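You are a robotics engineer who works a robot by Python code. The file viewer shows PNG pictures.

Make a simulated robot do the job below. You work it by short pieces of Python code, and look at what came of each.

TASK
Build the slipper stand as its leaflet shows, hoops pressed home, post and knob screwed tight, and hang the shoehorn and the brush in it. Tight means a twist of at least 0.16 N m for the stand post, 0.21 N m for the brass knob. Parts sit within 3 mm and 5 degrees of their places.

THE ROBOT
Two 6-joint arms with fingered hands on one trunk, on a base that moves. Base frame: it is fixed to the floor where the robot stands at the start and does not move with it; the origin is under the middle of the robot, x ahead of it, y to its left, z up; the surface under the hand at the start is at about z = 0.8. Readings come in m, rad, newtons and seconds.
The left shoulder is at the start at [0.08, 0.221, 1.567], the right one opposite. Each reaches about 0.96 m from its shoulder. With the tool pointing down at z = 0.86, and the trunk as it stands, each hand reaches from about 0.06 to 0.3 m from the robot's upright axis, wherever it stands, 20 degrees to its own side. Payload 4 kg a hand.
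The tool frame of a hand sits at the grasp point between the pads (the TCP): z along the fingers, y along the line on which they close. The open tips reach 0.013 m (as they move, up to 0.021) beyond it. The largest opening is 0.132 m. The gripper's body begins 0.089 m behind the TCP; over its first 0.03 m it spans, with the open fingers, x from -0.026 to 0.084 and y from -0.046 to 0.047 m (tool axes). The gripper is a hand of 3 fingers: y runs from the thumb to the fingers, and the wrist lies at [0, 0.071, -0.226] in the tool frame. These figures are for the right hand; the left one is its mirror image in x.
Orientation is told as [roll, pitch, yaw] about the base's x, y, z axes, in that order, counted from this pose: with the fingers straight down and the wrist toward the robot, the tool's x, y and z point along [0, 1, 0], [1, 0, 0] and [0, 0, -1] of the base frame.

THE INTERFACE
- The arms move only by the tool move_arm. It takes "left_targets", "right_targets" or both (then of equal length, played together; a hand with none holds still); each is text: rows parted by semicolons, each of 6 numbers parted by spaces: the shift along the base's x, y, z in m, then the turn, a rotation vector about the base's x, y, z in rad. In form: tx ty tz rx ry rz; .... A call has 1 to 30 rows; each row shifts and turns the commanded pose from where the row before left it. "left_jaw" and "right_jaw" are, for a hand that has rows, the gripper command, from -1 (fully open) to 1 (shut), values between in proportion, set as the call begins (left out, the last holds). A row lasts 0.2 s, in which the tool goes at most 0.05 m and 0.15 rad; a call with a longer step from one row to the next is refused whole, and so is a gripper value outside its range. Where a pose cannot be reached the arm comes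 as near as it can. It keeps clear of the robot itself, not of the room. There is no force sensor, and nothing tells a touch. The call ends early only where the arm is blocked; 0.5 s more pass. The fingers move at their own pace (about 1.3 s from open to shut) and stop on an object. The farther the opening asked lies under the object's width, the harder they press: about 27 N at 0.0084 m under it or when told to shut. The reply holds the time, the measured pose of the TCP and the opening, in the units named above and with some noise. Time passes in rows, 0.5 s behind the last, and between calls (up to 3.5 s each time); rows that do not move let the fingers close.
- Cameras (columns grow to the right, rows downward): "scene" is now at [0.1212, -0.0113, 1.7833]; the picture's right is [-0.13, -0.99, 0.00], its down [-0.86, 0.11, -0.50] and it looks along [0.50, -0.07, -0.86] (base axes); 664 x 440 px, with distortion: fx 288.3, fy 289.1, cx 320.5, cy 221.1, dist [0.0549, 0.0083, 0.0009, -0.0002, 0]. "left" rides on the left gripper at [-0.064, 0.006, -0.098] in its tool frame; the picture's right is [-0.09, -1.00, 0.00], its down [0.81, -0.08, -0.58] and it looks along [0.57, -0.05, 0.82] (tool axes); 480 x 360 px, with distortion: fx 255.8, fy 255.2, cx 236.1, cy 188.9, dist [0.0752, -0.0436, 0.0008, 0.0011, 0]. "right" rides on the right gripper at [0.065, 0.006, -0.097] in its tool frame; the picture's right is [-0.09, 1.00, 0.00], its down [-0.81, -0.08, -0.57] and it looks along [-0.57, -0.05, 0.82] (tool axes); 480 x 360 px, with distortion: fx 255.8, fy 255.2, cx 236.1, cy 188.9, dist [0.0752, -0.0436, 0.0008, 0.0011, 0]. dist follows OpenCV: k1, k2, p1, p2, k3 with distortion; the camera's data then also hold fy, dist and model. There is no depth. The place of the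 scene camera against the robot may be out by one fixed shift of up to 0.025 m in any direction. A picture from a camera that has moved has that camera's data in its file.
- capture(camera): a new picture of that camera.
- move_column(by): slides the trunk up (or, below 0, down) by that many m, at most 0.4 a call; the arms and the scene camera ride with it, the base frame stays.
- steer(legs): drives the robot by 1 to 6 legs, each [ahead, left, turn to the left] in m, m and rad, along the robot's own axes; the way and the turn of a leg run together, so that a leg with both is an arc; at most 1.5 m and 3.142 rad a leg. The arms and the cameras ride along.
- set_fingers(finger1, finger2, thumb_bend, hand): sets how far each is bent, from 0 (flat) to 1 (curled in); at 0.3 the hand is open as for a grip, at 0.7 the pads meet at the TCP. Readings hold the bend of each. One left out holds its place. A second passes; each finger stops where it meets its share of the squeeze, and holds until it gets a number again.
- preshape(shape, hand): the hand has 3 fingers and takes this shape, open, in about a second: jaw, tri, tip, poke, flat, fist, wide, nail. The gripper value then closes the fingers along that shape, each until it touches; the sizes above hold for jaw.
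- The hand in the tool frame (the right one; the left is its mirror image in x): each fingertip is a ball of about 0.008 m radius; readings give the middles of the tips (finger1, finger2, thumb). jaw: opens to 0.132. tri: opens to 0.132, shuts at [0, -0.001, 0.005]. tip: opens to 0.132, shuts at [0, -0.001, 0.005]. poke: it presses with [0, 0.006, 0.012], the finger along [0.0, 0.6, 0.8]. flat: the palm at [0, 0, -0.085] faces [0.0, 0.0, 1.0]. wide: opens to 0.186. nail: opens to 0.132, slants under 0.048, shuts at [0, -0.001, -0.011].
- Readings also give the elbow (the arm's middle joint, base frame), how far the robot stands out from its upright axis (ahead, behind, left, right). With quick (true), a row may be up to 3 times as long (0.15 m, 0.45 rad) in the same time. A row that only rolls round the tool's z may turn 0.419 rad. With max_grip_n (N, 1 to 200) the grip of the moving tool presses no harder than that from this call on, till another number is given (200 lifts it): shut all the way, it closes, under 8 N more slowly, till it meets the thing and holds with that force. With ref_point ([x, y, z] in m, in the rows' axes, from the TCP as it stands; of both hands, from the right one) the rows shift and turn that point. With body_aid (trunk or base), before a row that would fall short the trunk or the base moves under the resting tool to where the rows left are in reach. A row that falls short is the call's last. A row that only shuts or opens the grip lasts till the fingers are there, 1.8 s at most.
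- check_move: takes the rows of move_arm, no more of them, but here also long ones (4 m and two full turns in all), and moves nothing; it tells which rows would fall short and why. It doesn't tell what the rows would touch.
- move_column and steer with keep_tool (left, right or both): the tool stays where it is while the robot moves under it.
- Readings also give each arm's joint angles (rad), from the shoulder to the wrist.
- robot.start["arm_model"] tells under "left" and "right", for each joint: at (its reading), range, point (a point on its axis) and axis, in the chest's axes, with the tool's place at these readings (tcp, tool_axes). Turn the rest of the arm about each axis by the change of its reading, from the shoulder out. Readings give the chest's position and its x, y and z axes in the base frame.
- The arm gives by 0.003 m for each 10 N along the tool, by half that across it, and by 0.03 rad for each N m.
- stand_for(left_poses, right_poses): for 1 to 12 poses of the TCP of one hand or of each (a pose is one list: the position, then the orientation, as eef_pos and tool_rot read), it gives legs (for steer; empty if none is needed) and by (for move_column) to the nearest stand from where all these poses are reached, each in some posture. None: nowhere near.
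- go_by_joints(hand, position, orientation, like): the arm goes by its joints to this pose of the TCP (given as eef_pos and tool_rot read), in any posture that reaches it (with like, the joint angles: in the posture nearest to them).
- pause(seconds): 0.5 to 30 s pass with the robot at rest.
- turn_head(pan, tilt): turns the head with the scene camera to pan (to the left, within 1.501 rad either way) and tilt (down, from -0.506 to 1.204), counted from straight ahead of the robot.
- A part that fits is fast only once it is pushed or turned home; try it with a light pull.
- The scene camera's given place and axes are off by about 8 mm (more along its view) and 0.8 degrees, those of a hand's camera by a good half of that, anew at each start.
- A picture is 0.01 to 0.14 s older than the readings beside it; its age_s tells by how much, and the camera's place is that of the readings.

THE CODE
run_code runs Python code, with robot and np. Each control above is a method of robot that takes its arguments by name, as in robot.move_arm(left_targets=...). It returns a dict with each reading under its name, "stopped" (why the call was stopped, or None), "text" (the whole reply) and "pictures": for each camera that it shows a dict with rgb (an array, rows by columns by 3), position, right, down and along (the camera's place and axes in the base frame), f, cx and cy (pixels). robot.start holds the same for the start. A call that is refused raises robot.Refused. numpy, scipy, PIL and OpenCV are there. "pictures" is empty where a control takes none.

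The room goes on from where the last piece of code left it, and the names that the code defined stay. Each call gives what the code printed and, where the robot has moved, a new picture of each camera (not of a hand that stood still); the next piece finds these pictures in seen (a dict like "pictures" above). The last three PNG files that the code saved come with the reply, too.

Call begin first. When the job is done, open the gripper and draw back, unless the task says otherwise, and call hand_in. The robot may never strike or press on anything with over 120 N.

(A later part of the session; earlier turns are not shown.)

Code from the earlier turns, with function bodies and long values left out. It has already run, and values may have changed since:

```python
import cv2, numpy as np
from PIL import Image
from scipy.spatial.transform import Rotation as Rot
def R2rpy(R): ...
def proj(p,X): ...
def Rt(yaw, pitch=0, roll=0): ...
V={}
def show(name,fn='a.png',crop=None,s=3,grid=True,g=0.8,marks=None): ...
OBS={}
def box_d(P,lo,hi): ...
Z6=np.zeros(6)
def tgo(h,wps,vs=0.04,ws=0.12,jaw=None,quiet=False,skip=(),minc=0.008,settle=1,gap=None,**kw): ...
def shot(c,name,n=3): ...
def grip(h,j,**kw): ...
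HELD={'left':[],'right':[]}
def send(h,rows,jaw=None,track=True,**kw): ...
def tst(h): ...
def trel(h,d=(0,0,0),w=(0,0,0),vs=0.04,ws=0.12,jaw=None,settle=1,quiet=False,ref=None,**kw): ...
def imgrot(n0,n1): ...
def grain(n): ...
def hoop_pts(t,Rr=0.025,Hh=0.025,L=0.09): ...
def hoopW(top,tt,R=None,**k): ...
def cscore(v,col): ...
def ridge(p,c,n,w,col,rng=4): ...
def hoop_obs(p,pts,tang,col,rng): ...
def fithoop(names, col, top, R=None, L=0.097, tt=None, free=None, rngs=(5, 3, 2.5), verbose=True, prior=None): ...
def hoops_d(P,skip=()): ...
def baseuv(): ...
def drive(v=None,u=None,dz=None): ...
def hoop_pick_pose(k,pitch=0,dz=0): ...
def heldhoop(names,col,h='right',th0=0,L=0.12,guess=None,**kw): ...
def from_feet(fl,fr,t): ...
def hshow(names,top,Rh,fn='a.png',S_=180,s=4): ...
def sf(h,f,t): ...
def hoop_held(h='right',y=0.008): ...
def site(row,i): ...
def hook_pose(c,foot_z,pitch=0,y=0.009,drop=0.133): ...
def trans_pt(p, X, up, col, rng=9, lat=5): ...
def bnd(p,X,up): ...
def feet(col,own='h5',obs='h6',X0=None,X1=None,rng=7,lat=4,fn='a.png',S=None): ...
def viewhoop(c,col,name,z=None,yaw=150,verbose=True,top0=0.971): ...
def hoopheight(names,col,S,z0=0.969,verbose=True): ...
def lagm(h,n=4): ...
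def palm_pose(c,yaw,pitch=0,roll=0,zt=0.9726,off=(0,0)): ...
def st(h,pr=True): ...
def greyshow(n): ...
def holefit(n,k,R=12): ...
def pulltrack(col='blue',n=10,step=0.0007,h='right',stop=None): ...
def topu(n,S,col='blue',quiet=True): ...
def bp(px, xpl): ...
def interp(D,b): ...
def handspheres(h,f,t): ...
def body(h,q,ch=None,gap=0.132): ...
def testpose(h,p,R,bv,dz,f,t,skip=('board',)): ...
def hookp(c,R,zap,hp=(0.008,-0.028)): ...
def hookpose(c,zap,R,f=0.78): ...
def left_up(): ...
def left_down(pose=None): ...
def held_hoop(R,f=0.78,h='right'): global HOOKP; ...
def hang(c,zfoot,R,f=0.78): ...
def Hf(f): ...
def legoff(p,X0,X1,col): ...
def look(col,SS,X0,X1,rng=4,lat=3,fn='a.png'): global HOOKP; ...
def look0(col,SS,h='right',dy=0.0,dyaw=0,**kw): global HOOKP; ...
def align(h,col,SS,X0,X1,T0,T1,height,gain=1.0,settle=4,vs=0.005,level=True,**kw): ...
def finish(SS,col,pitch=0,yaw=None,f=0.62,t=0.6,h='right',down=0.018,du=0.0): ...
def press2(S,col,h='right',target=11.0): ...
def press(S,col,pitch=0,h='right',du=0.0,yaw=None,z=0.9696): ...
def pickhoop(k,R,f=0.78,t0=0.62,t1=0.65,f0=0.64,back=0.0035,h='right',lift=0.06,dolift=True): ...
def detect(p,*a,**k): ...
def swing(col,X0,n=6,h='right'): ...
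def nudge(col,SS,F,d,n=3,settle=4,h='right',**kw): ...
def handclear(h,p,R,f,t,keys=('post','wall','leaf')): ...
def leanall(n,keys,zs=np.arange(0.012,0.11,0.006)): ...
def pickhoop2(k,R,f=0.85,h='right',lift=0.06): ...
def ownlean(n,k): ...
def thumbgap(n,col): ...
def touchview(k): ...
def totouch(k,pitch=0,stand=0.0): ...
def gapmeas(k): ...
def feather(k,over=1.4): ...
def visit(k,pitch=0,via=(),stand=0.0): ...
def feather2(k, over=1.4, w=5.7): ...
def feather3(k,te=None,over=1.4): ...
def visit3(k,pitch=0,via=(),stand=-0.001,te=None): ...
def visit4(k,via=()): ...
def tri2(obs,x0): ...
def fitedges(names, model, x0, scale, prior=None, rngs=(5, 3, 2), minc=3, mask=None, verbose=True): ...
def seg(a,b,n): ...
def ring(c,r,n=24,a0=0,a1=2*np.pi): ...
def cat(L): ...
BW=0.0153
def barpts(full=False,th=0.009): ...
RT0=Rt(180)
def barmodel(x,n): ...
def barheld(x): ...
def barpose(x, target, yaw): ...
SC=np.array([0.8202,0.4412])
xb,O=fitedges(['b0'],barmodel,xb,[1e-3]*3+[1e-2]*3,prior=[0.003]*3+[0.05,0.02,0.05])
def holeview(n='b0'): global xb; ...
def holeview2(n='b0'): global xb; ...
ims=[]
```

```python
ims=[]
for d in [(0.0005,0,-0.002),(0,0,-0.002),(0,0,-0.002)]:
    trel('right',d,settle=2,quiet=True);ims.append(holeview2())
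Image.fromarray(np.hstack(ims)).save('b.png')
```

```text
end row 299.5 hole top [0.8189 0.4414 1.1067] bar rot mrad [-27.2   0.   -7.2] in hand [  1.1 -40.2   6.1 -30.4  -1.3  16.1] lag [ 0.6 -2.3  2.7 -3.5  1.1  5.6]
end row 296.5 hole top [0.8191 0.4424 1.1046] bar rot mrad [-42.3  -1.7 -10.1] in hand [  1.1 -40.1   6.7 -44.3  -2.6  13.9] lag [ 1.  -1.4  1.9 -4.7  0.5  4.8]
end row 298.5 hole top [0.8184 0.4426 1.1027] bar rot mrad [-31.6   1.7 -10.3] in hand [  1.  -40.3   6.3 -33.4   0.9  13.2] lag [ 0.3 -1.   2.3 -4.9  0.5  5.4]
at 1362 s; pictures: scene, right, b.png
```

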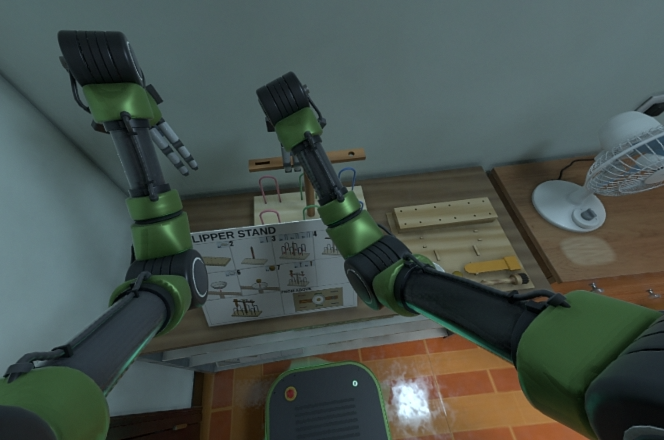

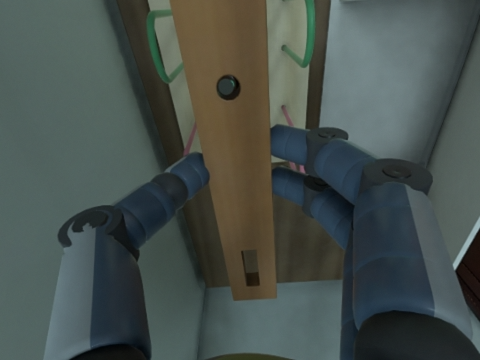

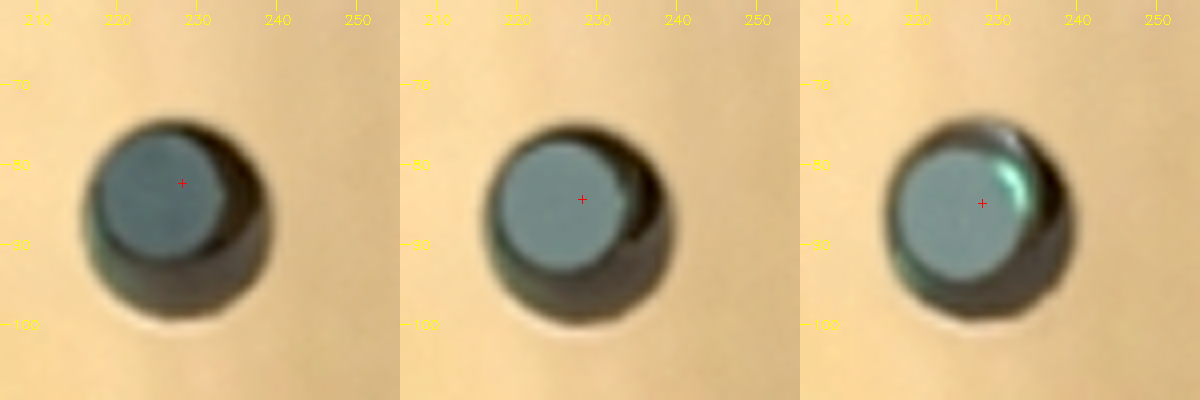

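```python
ims=[]
trel('right',(0.0007,-0.0003,-0.002),(0.015,0,0),ref=(0,-0.04,0),settle=2,quiet=True);ims.append(holeview2())
for d in [(0,0,-0.003),(0,0,-0.003)]:
    trel('right',d,settle=2,quiet=True);ims.append(holeview2())
    if abs(xb[3])>0.08: break
Image.fromarray(np.hstack(ims)).save('b.png')
```

```text
end row 297.5 hole top [0.8191 0.4421 1.1005] bar rot mrad [-24.4  -1.3 -24.1] in hand [  0.7 -40.1   6.5 -41.5   2.2   8.9] lag [ 0.9 -1.3  1.9 -4.7 -4.1 -4.1]
end row 297.5 hole top [0.8191 0.4414 1.0977] bar rot mrad [-24.6  -5.9 -21.5] in hand [  0.8 -39.9   6.4 -41.4  -3.2  11.6] lag [ 0.8 -2.2  2.3 -4.9 -3.4 -4.2]
end row 297.5 hole top [0.8187 0.442  1.0932] bar rot mrad [-21.3  -8.5 -26.4] in hand [  0.6 -39.9   6.2 -38.   -6.3   7.3] lag [ 0.7 -1.6  1.  -4.9 -2.7 -4.8]
at 1364 s; pictures: scene, right, b.png
```

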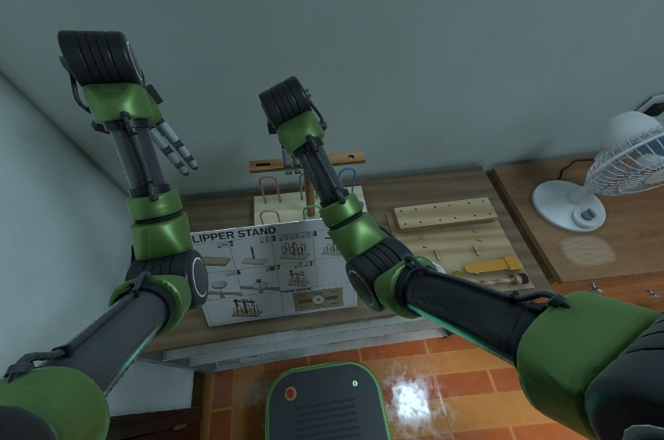

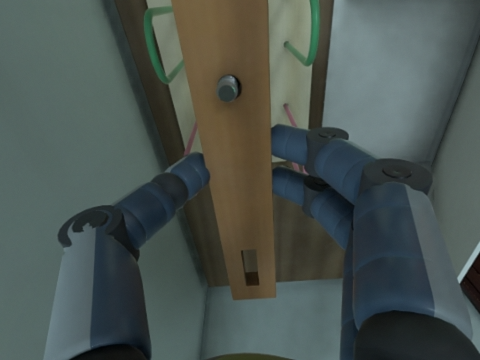

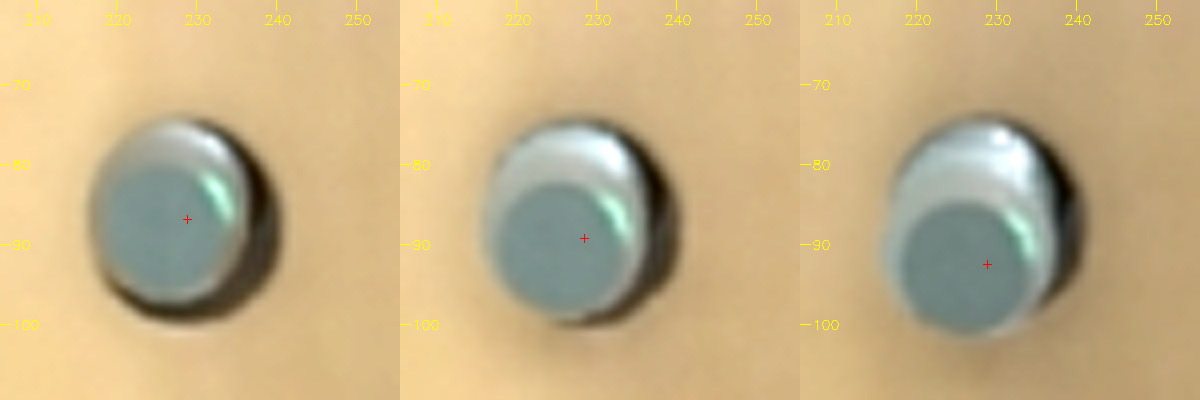

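```python
ims=[]
trel('right',(0.0007,-0.0002,-0.004),(0.012,0,0),ref=(0,-0.04,0),settle=2,quiet=True);ims.append(holeview2())
for d in [(0,0,-0.004),(0,0,-0.004)]:
    trel('right',d,settle=2,quiet=True);ims.append(holeview2())
    if abs(xb[3])>0.07: break
Image.fromarray(np.hstack(ims)).save('b.png');tst('right')
```

```text
end row 299.5 hole top [0.8186 0.4409 1.0885] bar rot mrad [  3.1 -12.5 -26.6] in hand [  0.6 -39.8   5.7 -29.9  -9.9   7. ] lag [-0.1 -2.6  0.9 -0.6 -3.2 -4.6]
end row 294.5 hole top [0.8192 0.4411 1.0872] bar rot mrad [-30.5 -12.6 -26.5] in hand [  0.6 -39.8   7.2 -63.4  -9.3   7. ] lag [ 0.6 -2.3  2.1 -0.7 -4.5 -4.5]
end row 290.5 hole top [0.8185 0.4414 1.0879] bar rot mrad [-62.3 -23.3 -22.9] in hand [  0.5 -39.5   8.9 -94.4 -17.2   9.2] lag [-0.1 -2.3  5.  -1.4 -7.6 -2.7]
right t 1366.3 uvz [0.8195 0.4811 1.0814] rpy [ -1.9   0.4 178.1] gap 0.0273 lag [ 0.1 -2.3  6.2 -0.9 -7.8 -4.5]
at 1366 s; pictures: scene, right, b.png
```

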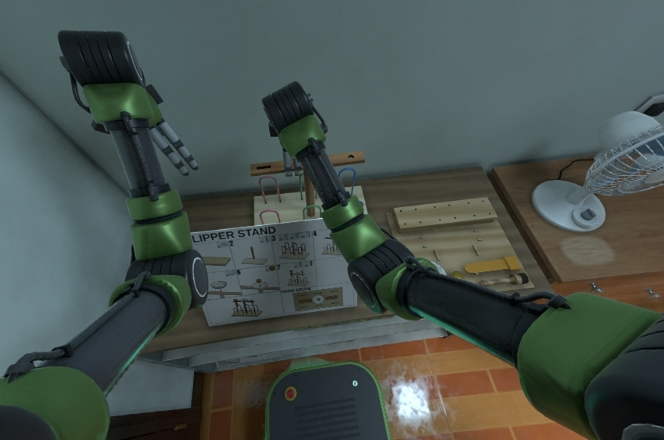

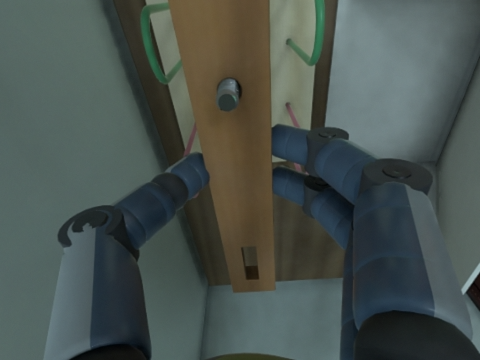

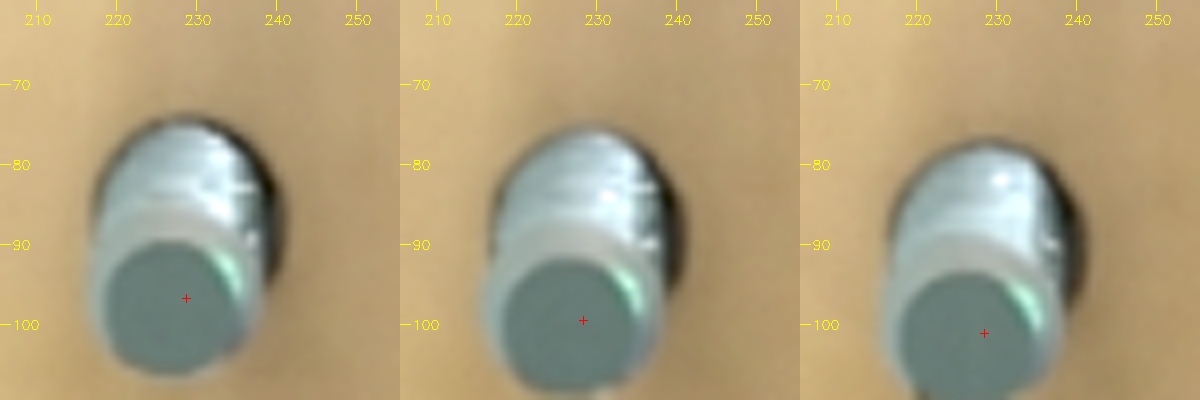

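```python
trel('right',(0,0,0.006),settle=2,quiet=True);im=holeview2()
l=shot('left','l0');s=shot('scene','s0',6);show('s0','c.png',(240,130,380,230),7)
show('l0','a.png',s=2)
print([k for k in V.keys()])
```

```text
end row 295.5 hole top [0.8186 0.4409 1.0882] bar rot mrad [-26.8  -9.9 -28.1] in hand [  0.3 -40.1   7.3 -59.2  -7.8   4.5] lag [ 0.1 -2.3  1.  -1.3 -3.3 -3.7]
['t1', 't2', 't3', 's3', 's4', 'l4', 't4', 'b1', 'b2', 'cr0', 'cr1', 'cr2', 'cr3', 'cr4', 'cr5', 'cr6', 't5', 'cl0', 'cl1', 'cl2', 'cl3', 'cl4', 'cl5', 'cl7', 'h', 'o0', 'o1', 'o2', 'p0', 'p1', 'p2', 'p3', 'p4', 'p5', 'p6', 'p7', 'p8', 'p9', 'q0', 'q1', 'q2', 'q3', 'q4', 'q5', 'q6', 'q7', 'q8', 'q9', 'u0', 'u1', 'u2', 'w0', 'w1', 'w2', 'w3', 'w4', 'w5', 'w6', '_s', 'w7', 'x-150', 'x-125', 'x-105', 'y0', 'y1', 'w8', 'z0', 'z1', 'z2', 'z3', 'z4', 'k0', 'k1', 'h0', 'h1', 'h2', 'h3', 'h4', 'h5', 'h6', 'f0.74', 'f0.78', 'f0.82', 'f0.86', 'm0', 'm1', 's', 'l1', 'r', 'r_fist', 'r_flat', 'r_poke', 'r_jaw', 'pl0', 'pr0', 'pl1', 'pr1', 'r0', 'pr00', 'pl2', 'pr2', 'hl0', 'hl1', 'pt', 'fs0.62', 'fs0.66', 'fs0.70', 'fs0.78', 'fs0.82', 'fs0.86', 'k2', 'l', 'sw', 'tv', 'st0', 'st1', 'st2', 'st3', 'cb0', 'cb1', 'cb2', 'g0', 'g1', 'g2', 'b0', 'b3', 'l0', 's0']
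at 1367 s; pictures: scene, c.png, a.png
```

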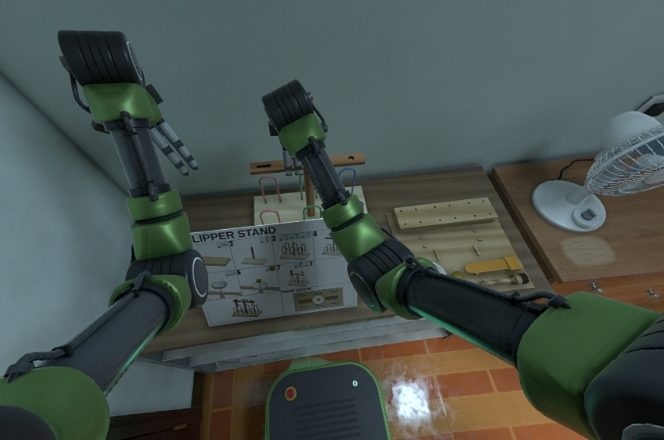

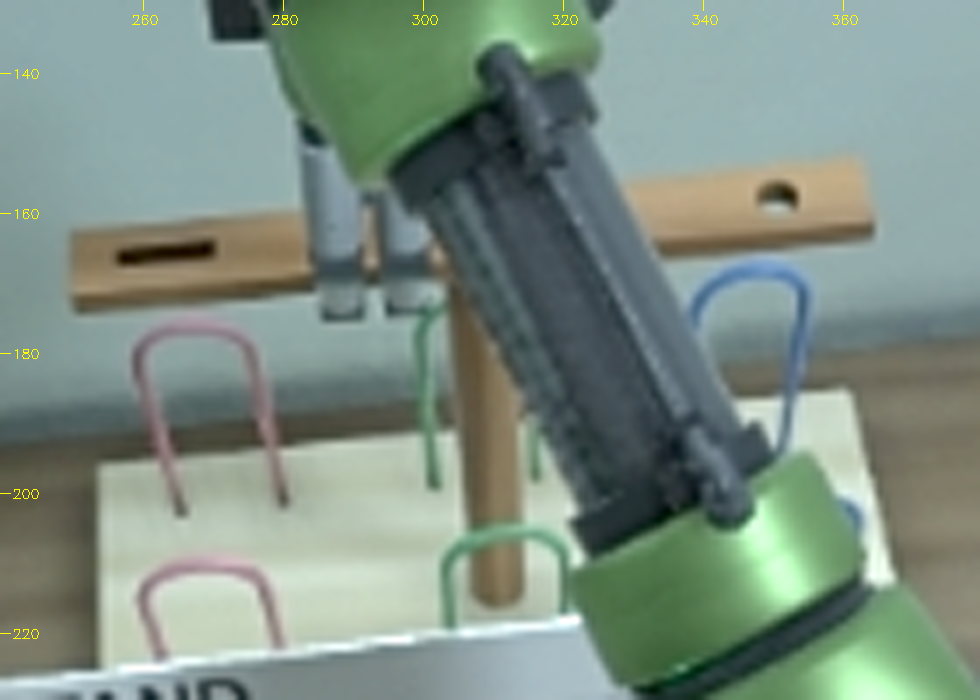

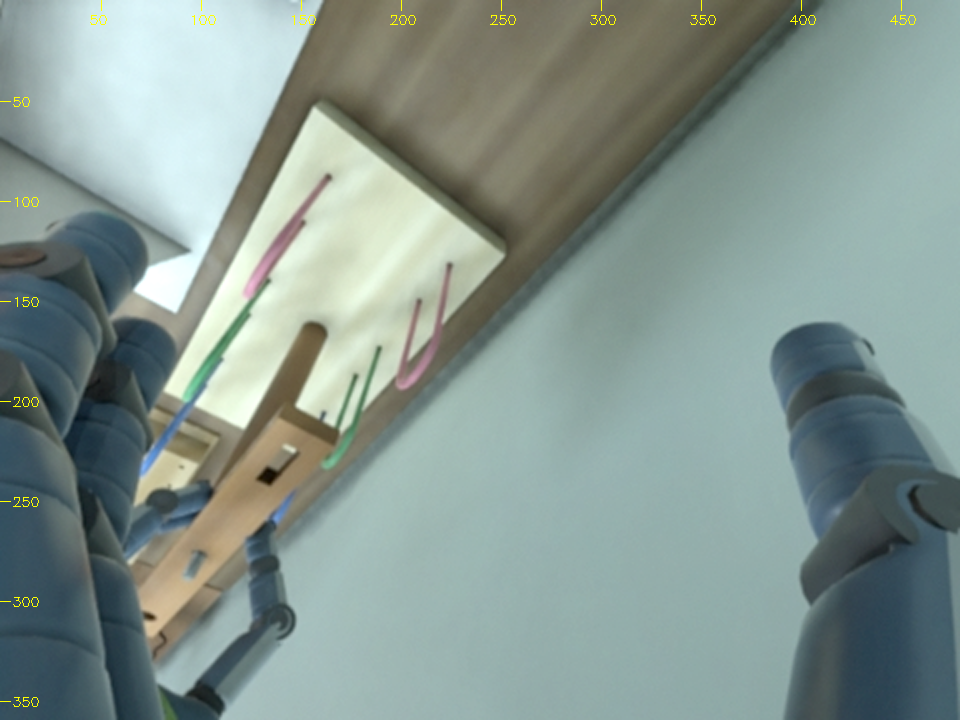

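```python
shot('left','l0',8)
t,R=V['b0']['tool'];Hh=t+R@RT0.T@xb[:3];Rb=R@RT0.T@Rot.from_rotvec(xb[3:6]).as_matrix()
pts=[Hh+Rb@np.array([a,0.1493,z]) for a in(-BW,BW) for z in(0,-0.009,-0.018)]+[Hh,np.r_[Hh[:2],1.099]]
m=proj(V['l0'],np.array(pts));print(m)
show('l0','a.png',(70,180,190,310),8,marks=m)
show('st1','b.png',s=2)
```

```text
[[137.117  210.3196]
 [140.3091 204.1129]
 [143.3215 198.2444]
 [164.9953 224.6746]
 [167.3081 218.357 ]
 [169.4956 212.371 ]
 [ 96.5409 280.4461]
 [ 92.3259 288.4941]]
at 1367 s; pictures: a.png, b.png
```

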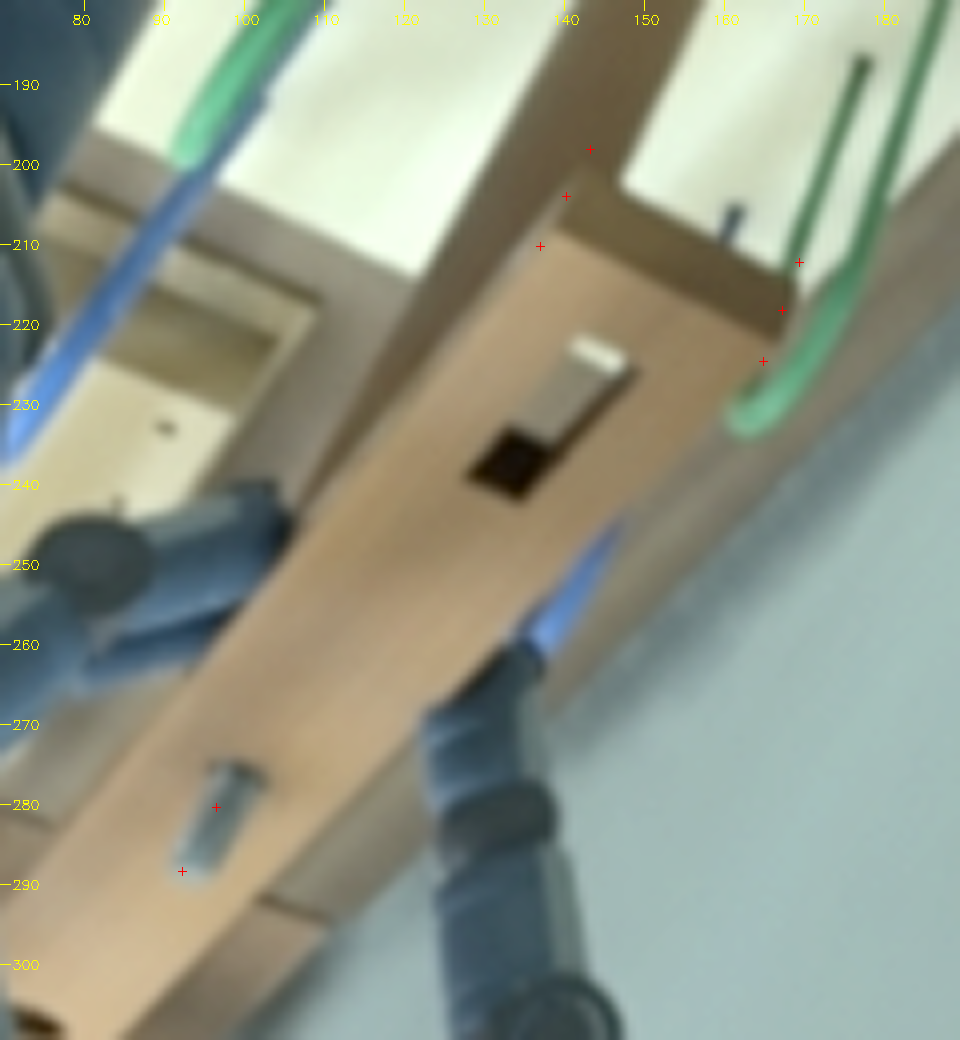

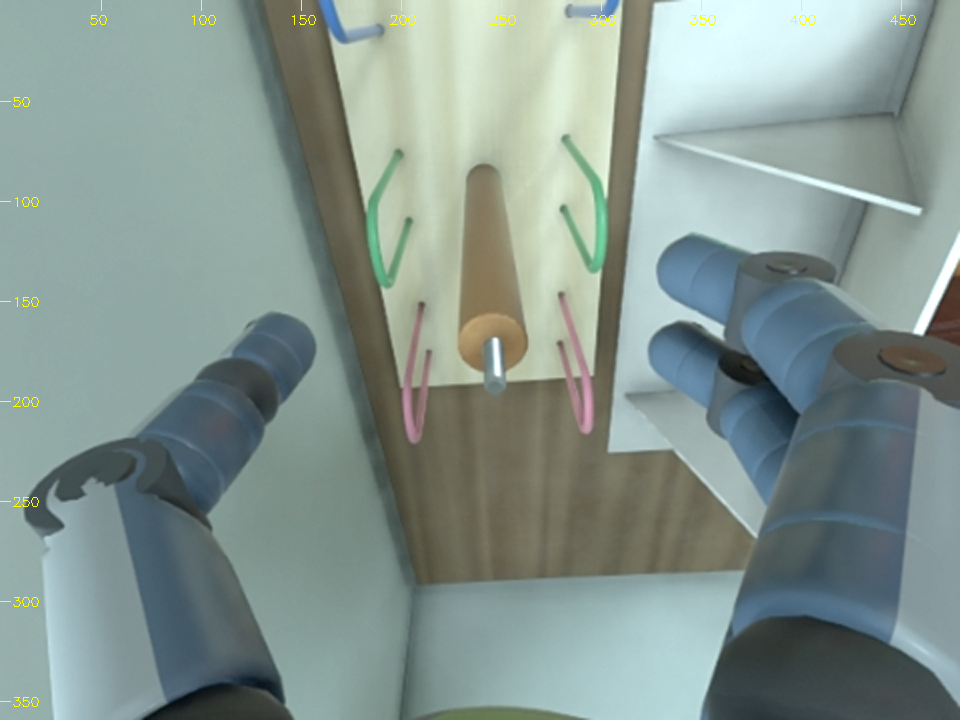

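```python
ims=[]
trel('right',(0.0012,0.0004,0.0),(0.02,0,0),ref=(0,-0.04,0),settle=2,quiet=True);ims.append(holeview2())
for d in [(0,0,-0.002),(0,0,-0.002)]:
    trel('right',d,settle=2,quiet=True);ims.append(holeview2())
    if xb[3]<-0.09: break
Image.fromarray(np.hstack(ims)).save('b.png');tst('right')
```

```text
end row 295.5 hole top [0.8188 0.4417 1.0867] bar rot mrad [ -7.2  -0.2 -27. ] in hand [  0.4 -40.    7.1 -55.5  -6.3   6. ] lag [-0.9 -1.8 -0.5 -5.2  5.  -4. ]
end row 293.5 hole top [0.8185 0.4412 1.0872] bar rot mrad [-23.4   8.4 -31.6] in hand [  0.3 -40.    7.8 -72.    2.5   3.6] lag [-1.  -2.3  1.4 -5.1  4.4 -6.5]
end row 291.5 hole top [0.8198 0.4411 1.0871] bar rot mrad [-37.3   9.8 -31.3] in hand [  0.2 -39.9   8.6 -85.6   4.8   2.9] lag [ 0.3 -2.5  2.4 -5.5  3.2 -5.6]
right t 1369.2 uvz [0.8209 0.4814 1.0799] rpy [ -2.8  -0.2 178. ] gap 0.0272 lag [ 0.2 -2.4  1.9 -5.6  2.8 -6.5]
at 1369 s; pictures: scene, b.png
```

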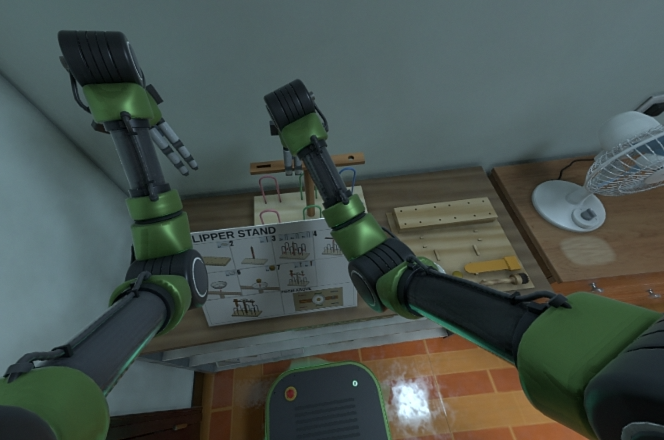

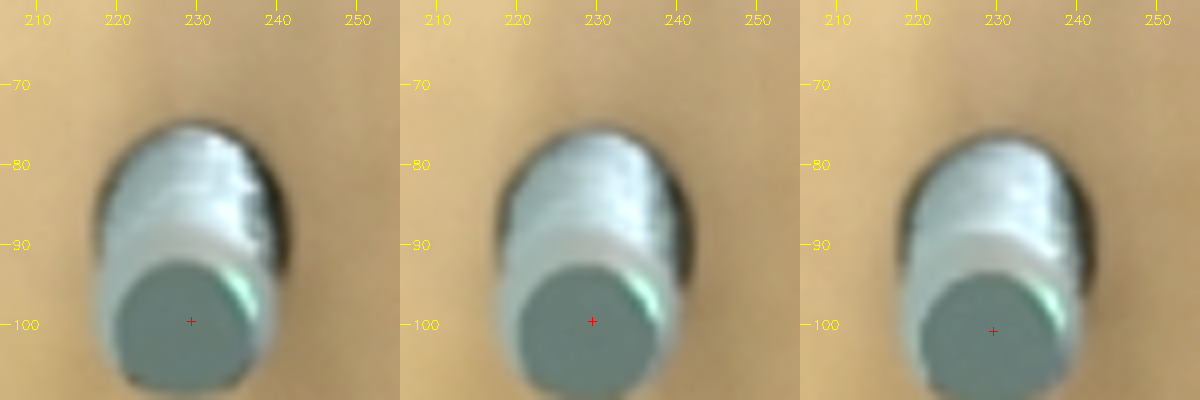

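```python
ims=[]
trel('right',(0,0,0.0035),(0,0,0.009),ref=(0,-0.04,0),settle=2,quiet=True);ims.append(holeview2())
grip('right',0.4);ims.append(holeview2())
Image.fromarray(np.hstack(ims)).save('b.png');tst('right')
shot('left','l1',8);show('l1','a.png',(70,180,190,310),8)
```

```text
end row 294.5 hole top [0.8198 0.4406 1.0879] bar rot mrad [ -9.6   5.2 -18.4] in hand [  0.2 -40.2   7.3 -60.   -0.7   2. ] lag [ 0.1 -2.7  1.1 -3.2  4.6 -0.5]
right t 1371.4 uvz [0.8204 0.4818 1.0821] rpy [ -3.   -0.3 178.8] gap 0.0391 lag [ 0.1 -2.   0.6 -1.6  3.6 -1.5]
  tips [[0.0123, 0.0285, 0.005], [-0.012, 0.0274, 0.0059], [0.0006, -0.0285, 0.0036]]
end row 290.5 hole top [0.8197 0.4435 1.0869] bar rot mrad [-29.3   1.3 -24.8] in hand [ -0.1 -39.1   6.6 -81.5  -4.4  -4.6] lag [ 0.3 -1.   0.8 -1.4  4.  -0.4]
right t 1371.4 uvz [0.8204 0.4818 1.0821] rpy [ -3.   -0.3 178.8] gap 0.0391 lag [ 0.1 -2.   0.6 -1.6  3.6 -1.5]
at 1371 s; pictures: scene, right, b.png, a.png
```

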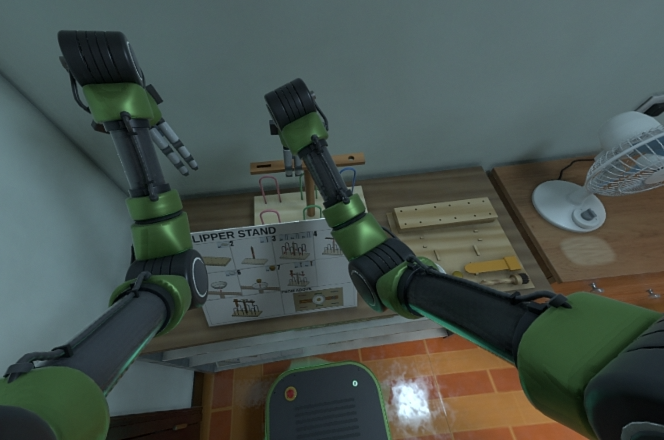

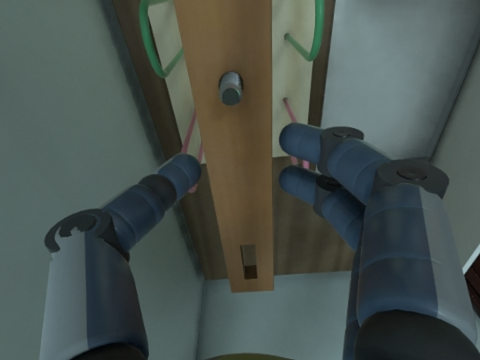

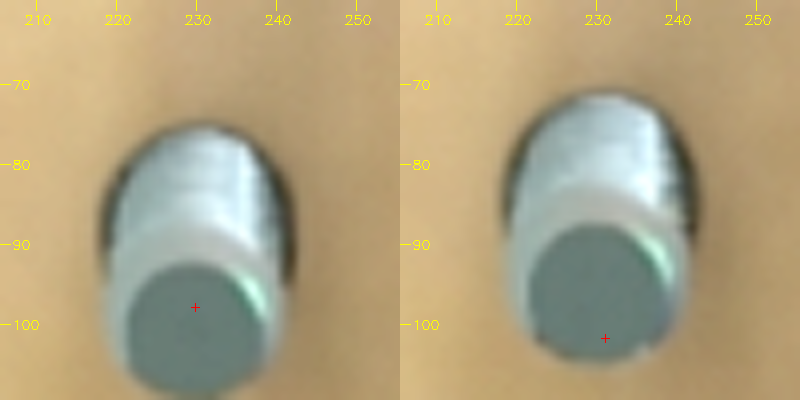

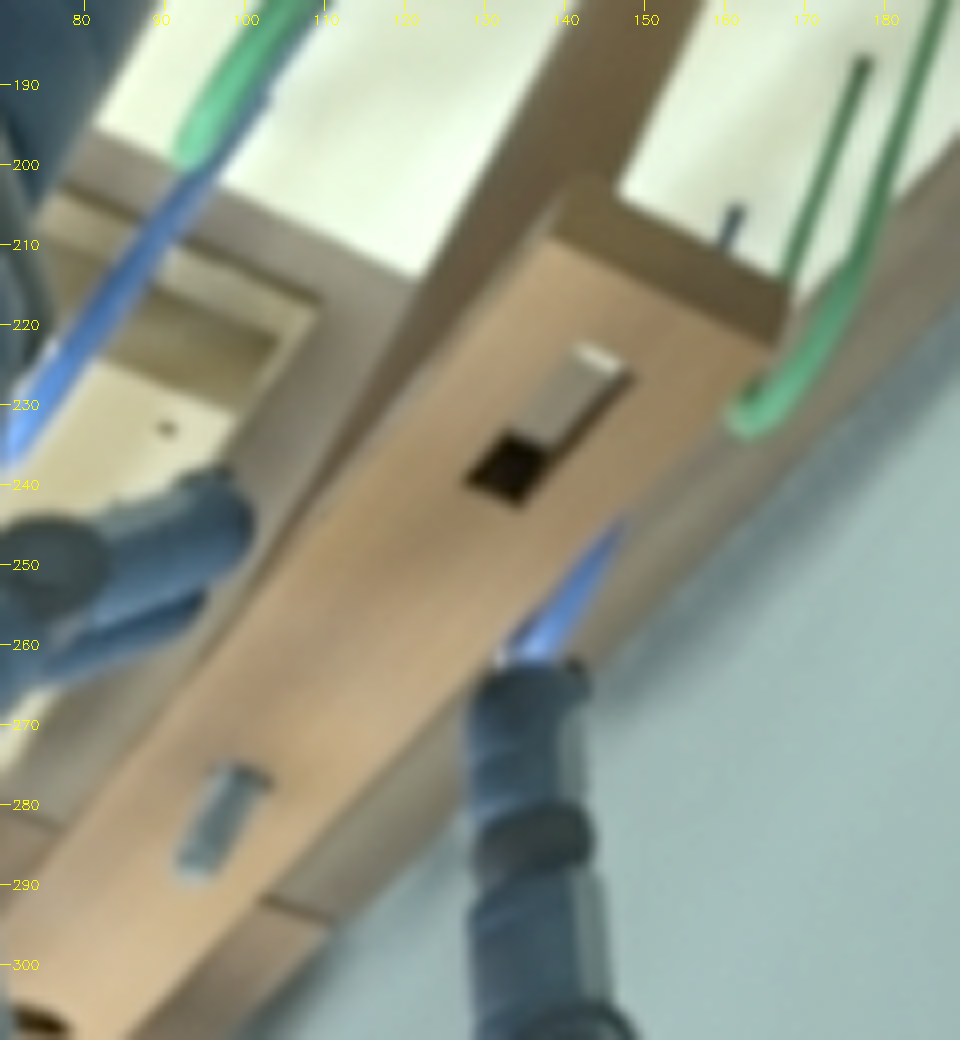

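```python
HELD['right']=[]
for k in ['st0','st1','st2','st3']: print(k,V[k]['tool'][0],np.degrees(R2rpy(V[k]['tool'][1])))
send('right',[Z6],jaw=0.0)
trel('right',(0,0,0.05),vs=0.02,settle=2)
shot('right','d0',4)
tgo('right',[(np.array([0.82,0.43,1.14]),Rt(178.8))],settle=3);shot('right','d1',4)
tgo('right',[(np.array([0.82,0.385,1.14]),Rt(178.8))],settle=3);shot('right','d2',4)
tgo('right',[(np.array([0.82,0.54,1.14]),Rt(178.8))],settle=3);shot('right','d3',4)
Image.fromarray(np.vstack([np.hstack([show(k,None,s=1.5) for k in ks]) for ks in (('d0','d1'),('d2','d3'))])).save('a.png')
```

```text
st0 [0.8203 0.3285 1.139 ] [  -0.1919    0.0312 -179.8695]
st1 [0.8222 0.4004 1.135 ] [  -0.0996    0.0695 -179.9115]
st2 [0.8214 0.491  1.1348] [  -0.1456    0.0762 -179.9164]
st3 [0.8205 0.6397 1.1699] [   5.219    -2.9394 -148.3098]
right t 1373.3 uvz [0.8192 0.4828 1.1322] rpy [ -3.   -0.2 178.8] gap 0.065 lag [-1.  -1.   0.7 -1.6  2.6 -0.5]
right t 1374.5 uvz [0.8196 0.4296 1.139 ] rpy [ -0.1  -0.1 179. ] gap 0.065 lag [-0.4 -0.4 -1.   2.   2.   2.6]
right t 1375.7 uvz [0.8205 0.3839 1.1399] rpy [ -0.1  -0.1 179. ] gap 0.065 lag [ 0.5 -1.1 -0.1  2.   2.   2.6]
right t 1377.2 uvz [0.8205 0.5388 1.1405] rpy [ -0.1  -0.2 178.8] gap 0.065 lag [ 0.5 -1.2  0.5  1.1  3.   0.6]
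at 1377 s; pictures: scene, right, a.png
```

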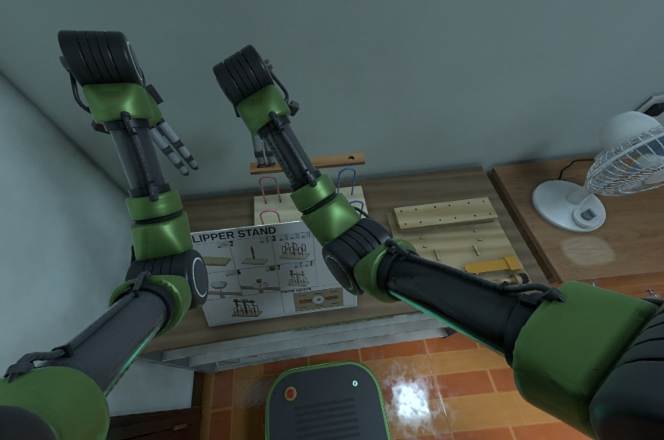

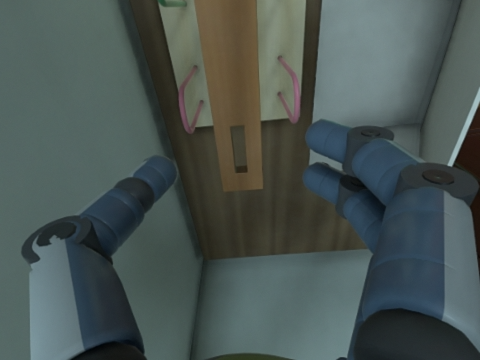

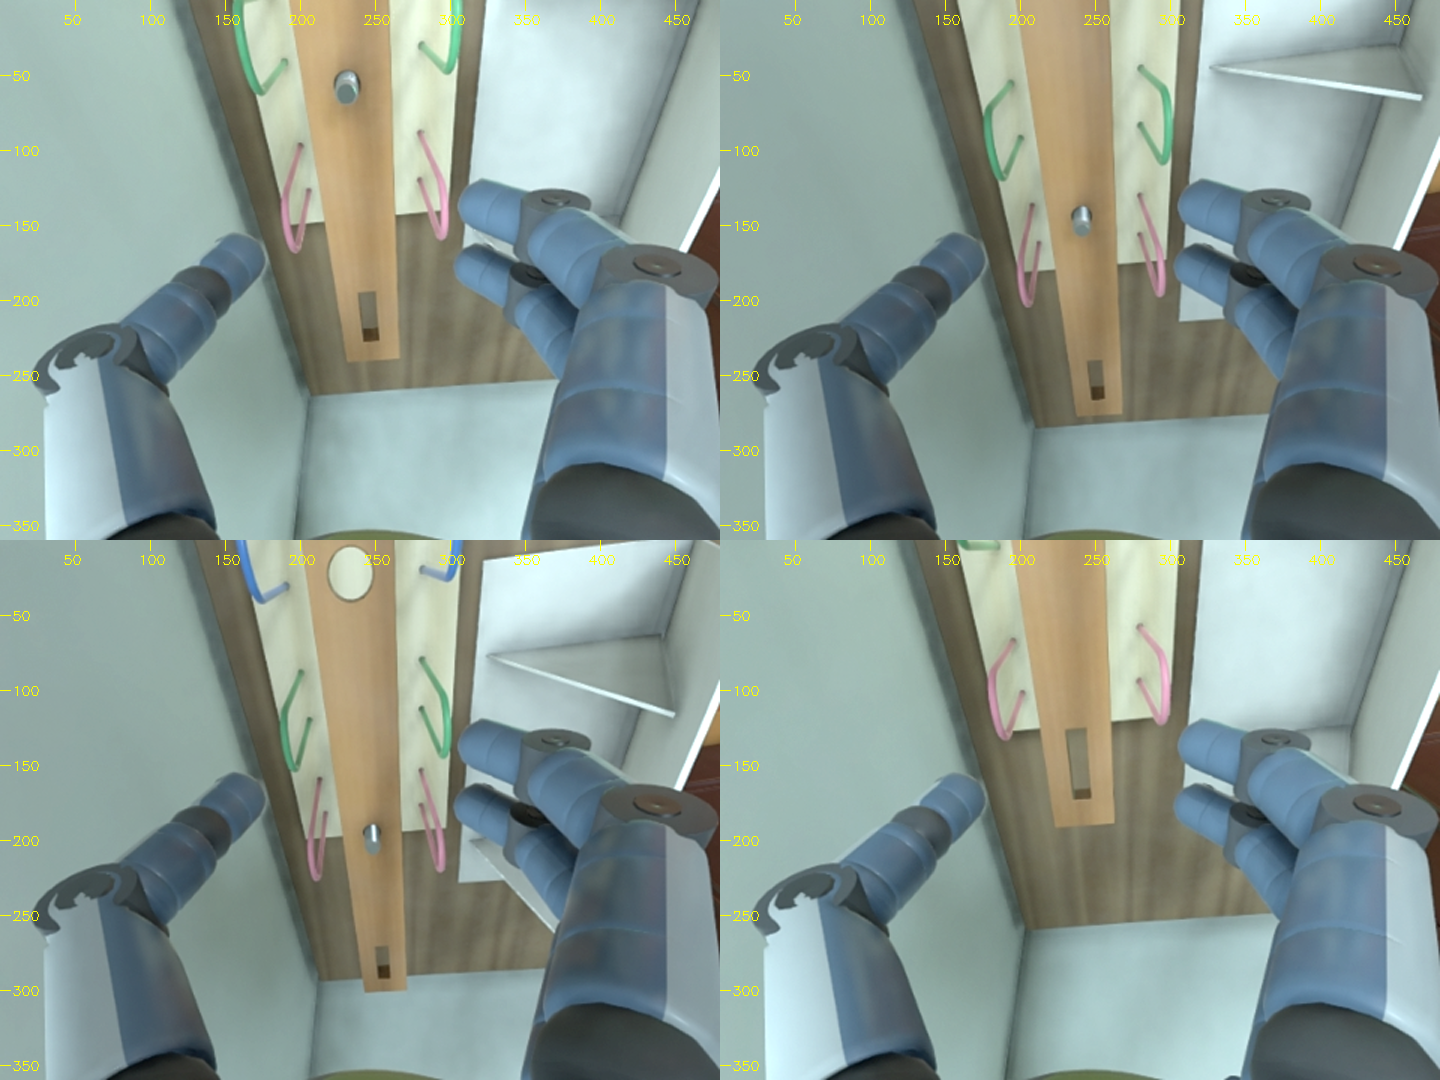

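```python
def barw(x,n):
    Rb=Rot.from_rotvec(x[3:6]).as_matrix();P,T=barpts(True);P=P*np.array([x[6],x[7],1]);return x[:3]+P@Rb.T,T@Rb.T
xw,O=fitedges(['d0','d1','d2','d3'],barw,np.array([0.8202,0.4412,1.084,0,0,-0.02,1,1]),[1e-3]*3+[1e-2]*3+[0.01,0.01],prior=[0.01]*3+[0.05,0.02,0.05,0.05,0.05])
print(xw)
ims=[]
for k in ['st1','d2','st2','d0','d1']:
    pts=np.array([np.r_[SC,z] for z in (1.0704,1.099)]+list(ring(np.r_[SC,1.0704],0.0135,8)[0]) if k[0]=='s' else [np.r_[SC,z] for z in (xw[2],1.099)]+list(ring(xw[:3],0.0045,8)[0]));m=proj(V[k],pts);c=m[0]
    ims.append(show(k,None,(int(c[0])-22,int(c[1])-22,int(c[0])+22,int(c[1])+34),8,marks=m))
Image.fromarray(np.hstack(ims)).save('a.png')
```

```text
n {'d0': 83, 'd1': 84, 'd2': 114, 'd3': 44} res 0.28 sd [0.02 0.07 0.2  1.16 7.92 0.26 1.97 0.64]
[ 0.8195  0.4426  1.0812  0.0032  0.0092 -0.0225  1.0502  1.0103]
at 1377 s; pictures: a.png
```

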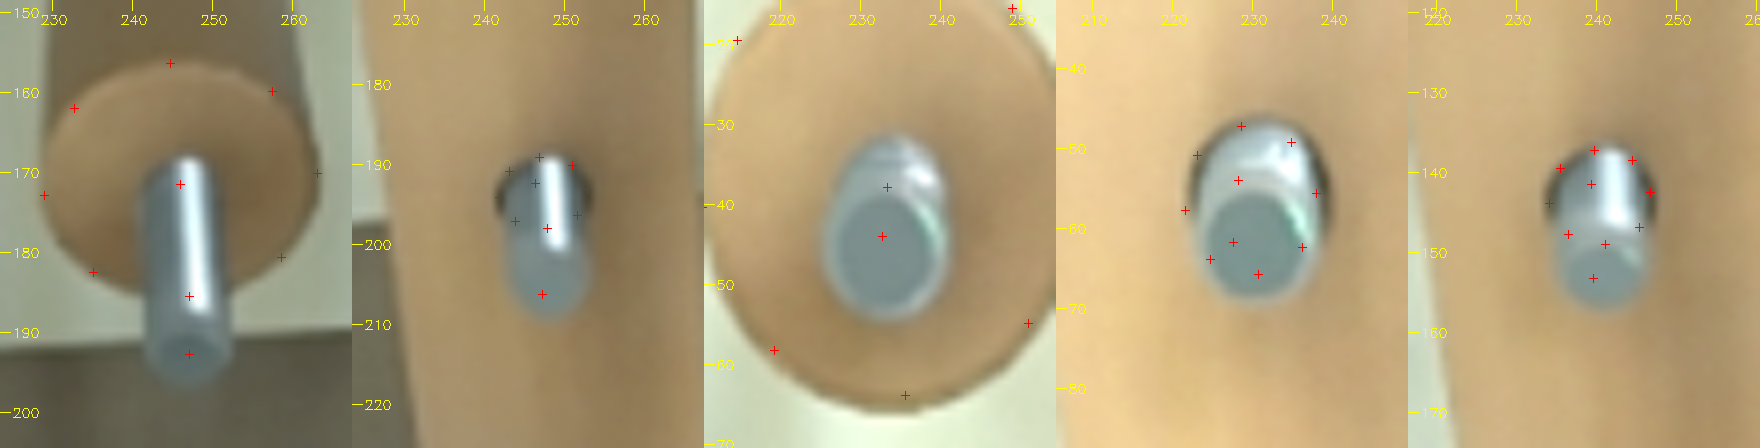

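```python
XW=xw.copy()
print({k:type(v) for k,v in OBS.items()})
Image.fromarray(np.vstack([np.hstack([show(k,None,s=1.5) for k in ks]) for ks in (('cb0','cb1'),('cb2','g2'))])).save('a.png')
```

```text
{'leaf': <class 'function'>, 'wall': <class 'function'>, 'lwall': <class 'function'>, 'table': <class 'function'>, 'rack': <class 'function'>, 'fan': <class 'function'>, 'post': <class 'function'>, 'hoops': <class 'function'>, 'board': <class 'function'>}
at 1377 s; pictures: a.png
```

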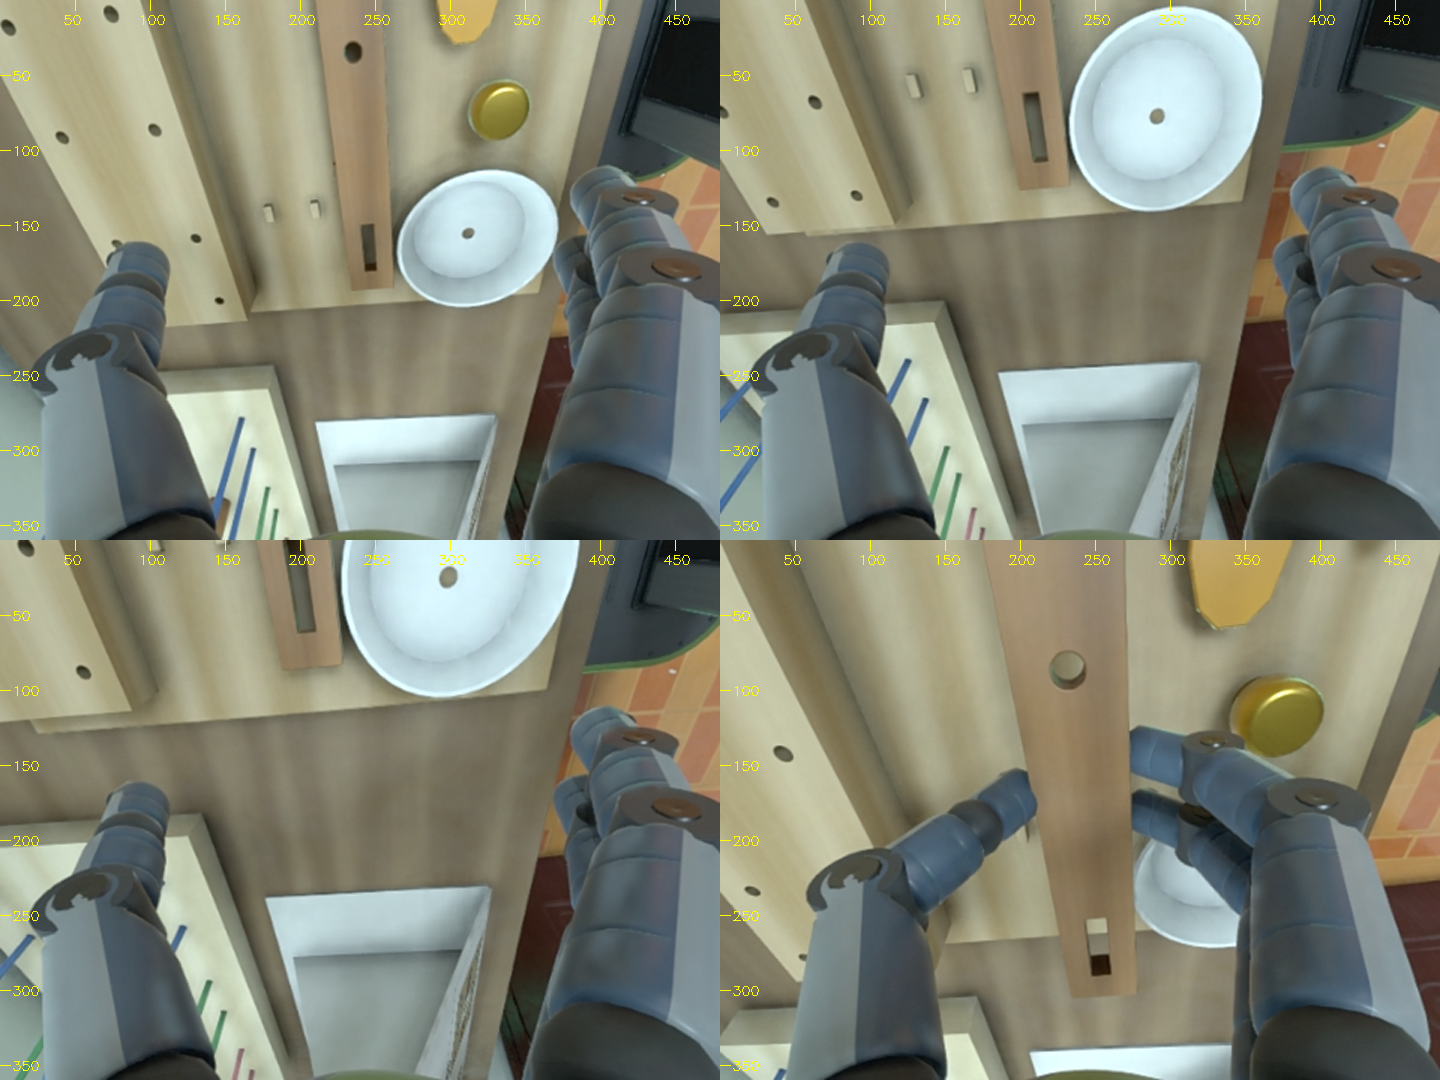

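```python
def bar_d(P):
    Rb=Rot.from_euler('z',XW[5]).as_matrix();return box_d((np.asarray(P)-np.r_[SC,0])@Rb,[-0.0165,-0.152,1.070],[0.0165,0.152,1.0815])
OBS['bar']=bar_d
tgo('right',[(np.array([0.80,0.44,1.17]),Rt(180))],settle=1,jaw=-1)
drive(v=0.17)
tst('right');tst('left')
tgo('right',[(np.array([0.60,0.10,1.05]),Rt(180)),(np.array([0.551,0.10,0.93]),Rt(180))],settle=3)
shot('right','e0',4)
tgo('right',[(np.array([0.551,0.15,0.90]),Rt(180))],settle=3);shot('right','e1',4)
tgo('right',[(np.array([0.551,0.075,0.885]),Rt(180))],settle=3);shot('right','e2',4)
Image.fromarray(np.vstack([np.hstack([show(k,None,s=1.5) for k in ks]) for ks in (('e0','e1'),('e2','e2'))])).save('a.png')
```

```text
right t 1378.5 uvz [0.8006 0.4387 1.1707] rpy [ -0.1   0.1 179.9] gap 0.1315 lag [ 0.6 -1.3  0.7  2.  -2.  -1.3]
base [0.182  0.1715 1.4685] heading -0.35
right t 1382.5 uvz [0.801  0.1388 1.1719] rpy [  -0.1    0.1 -180. ] gap 0.1318 lag [ 0.4 -0.6  0.1  0.6 -1.  -1. ]
left t 1382.5 uvz [0.8187 0.4412 1.1701] rpy [   5.2   -3.  -148. ] gap 0.1308 lag [-0.3 -1.   0.3  0.   0.2  0.4]
right t 1385.7 uvz [0.5498 0.0997 0.9294] rpy [  -0.1    0.  -180. ] gap 0.1318 lag [-1.2 -0.2 -0.6  2.   0.   0.7]
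right t 1387.0 uvz [0.5507 0.1501 0.8992] rpy [  -0.1    0.1 -180. ] gap 0.1318 lag [-0.3  0.1 -0.8  2.  -2.   0.7]
right t 1388.0 uvz [0.5511 0.074  0.884 ] rpy [  -0.2    0.  -180. ] gap 0.1318 lag [ 0.1 -1.  -1.   3.   0.   0.7]
at 1388 s; pictures: scene, right, left, a.png
```

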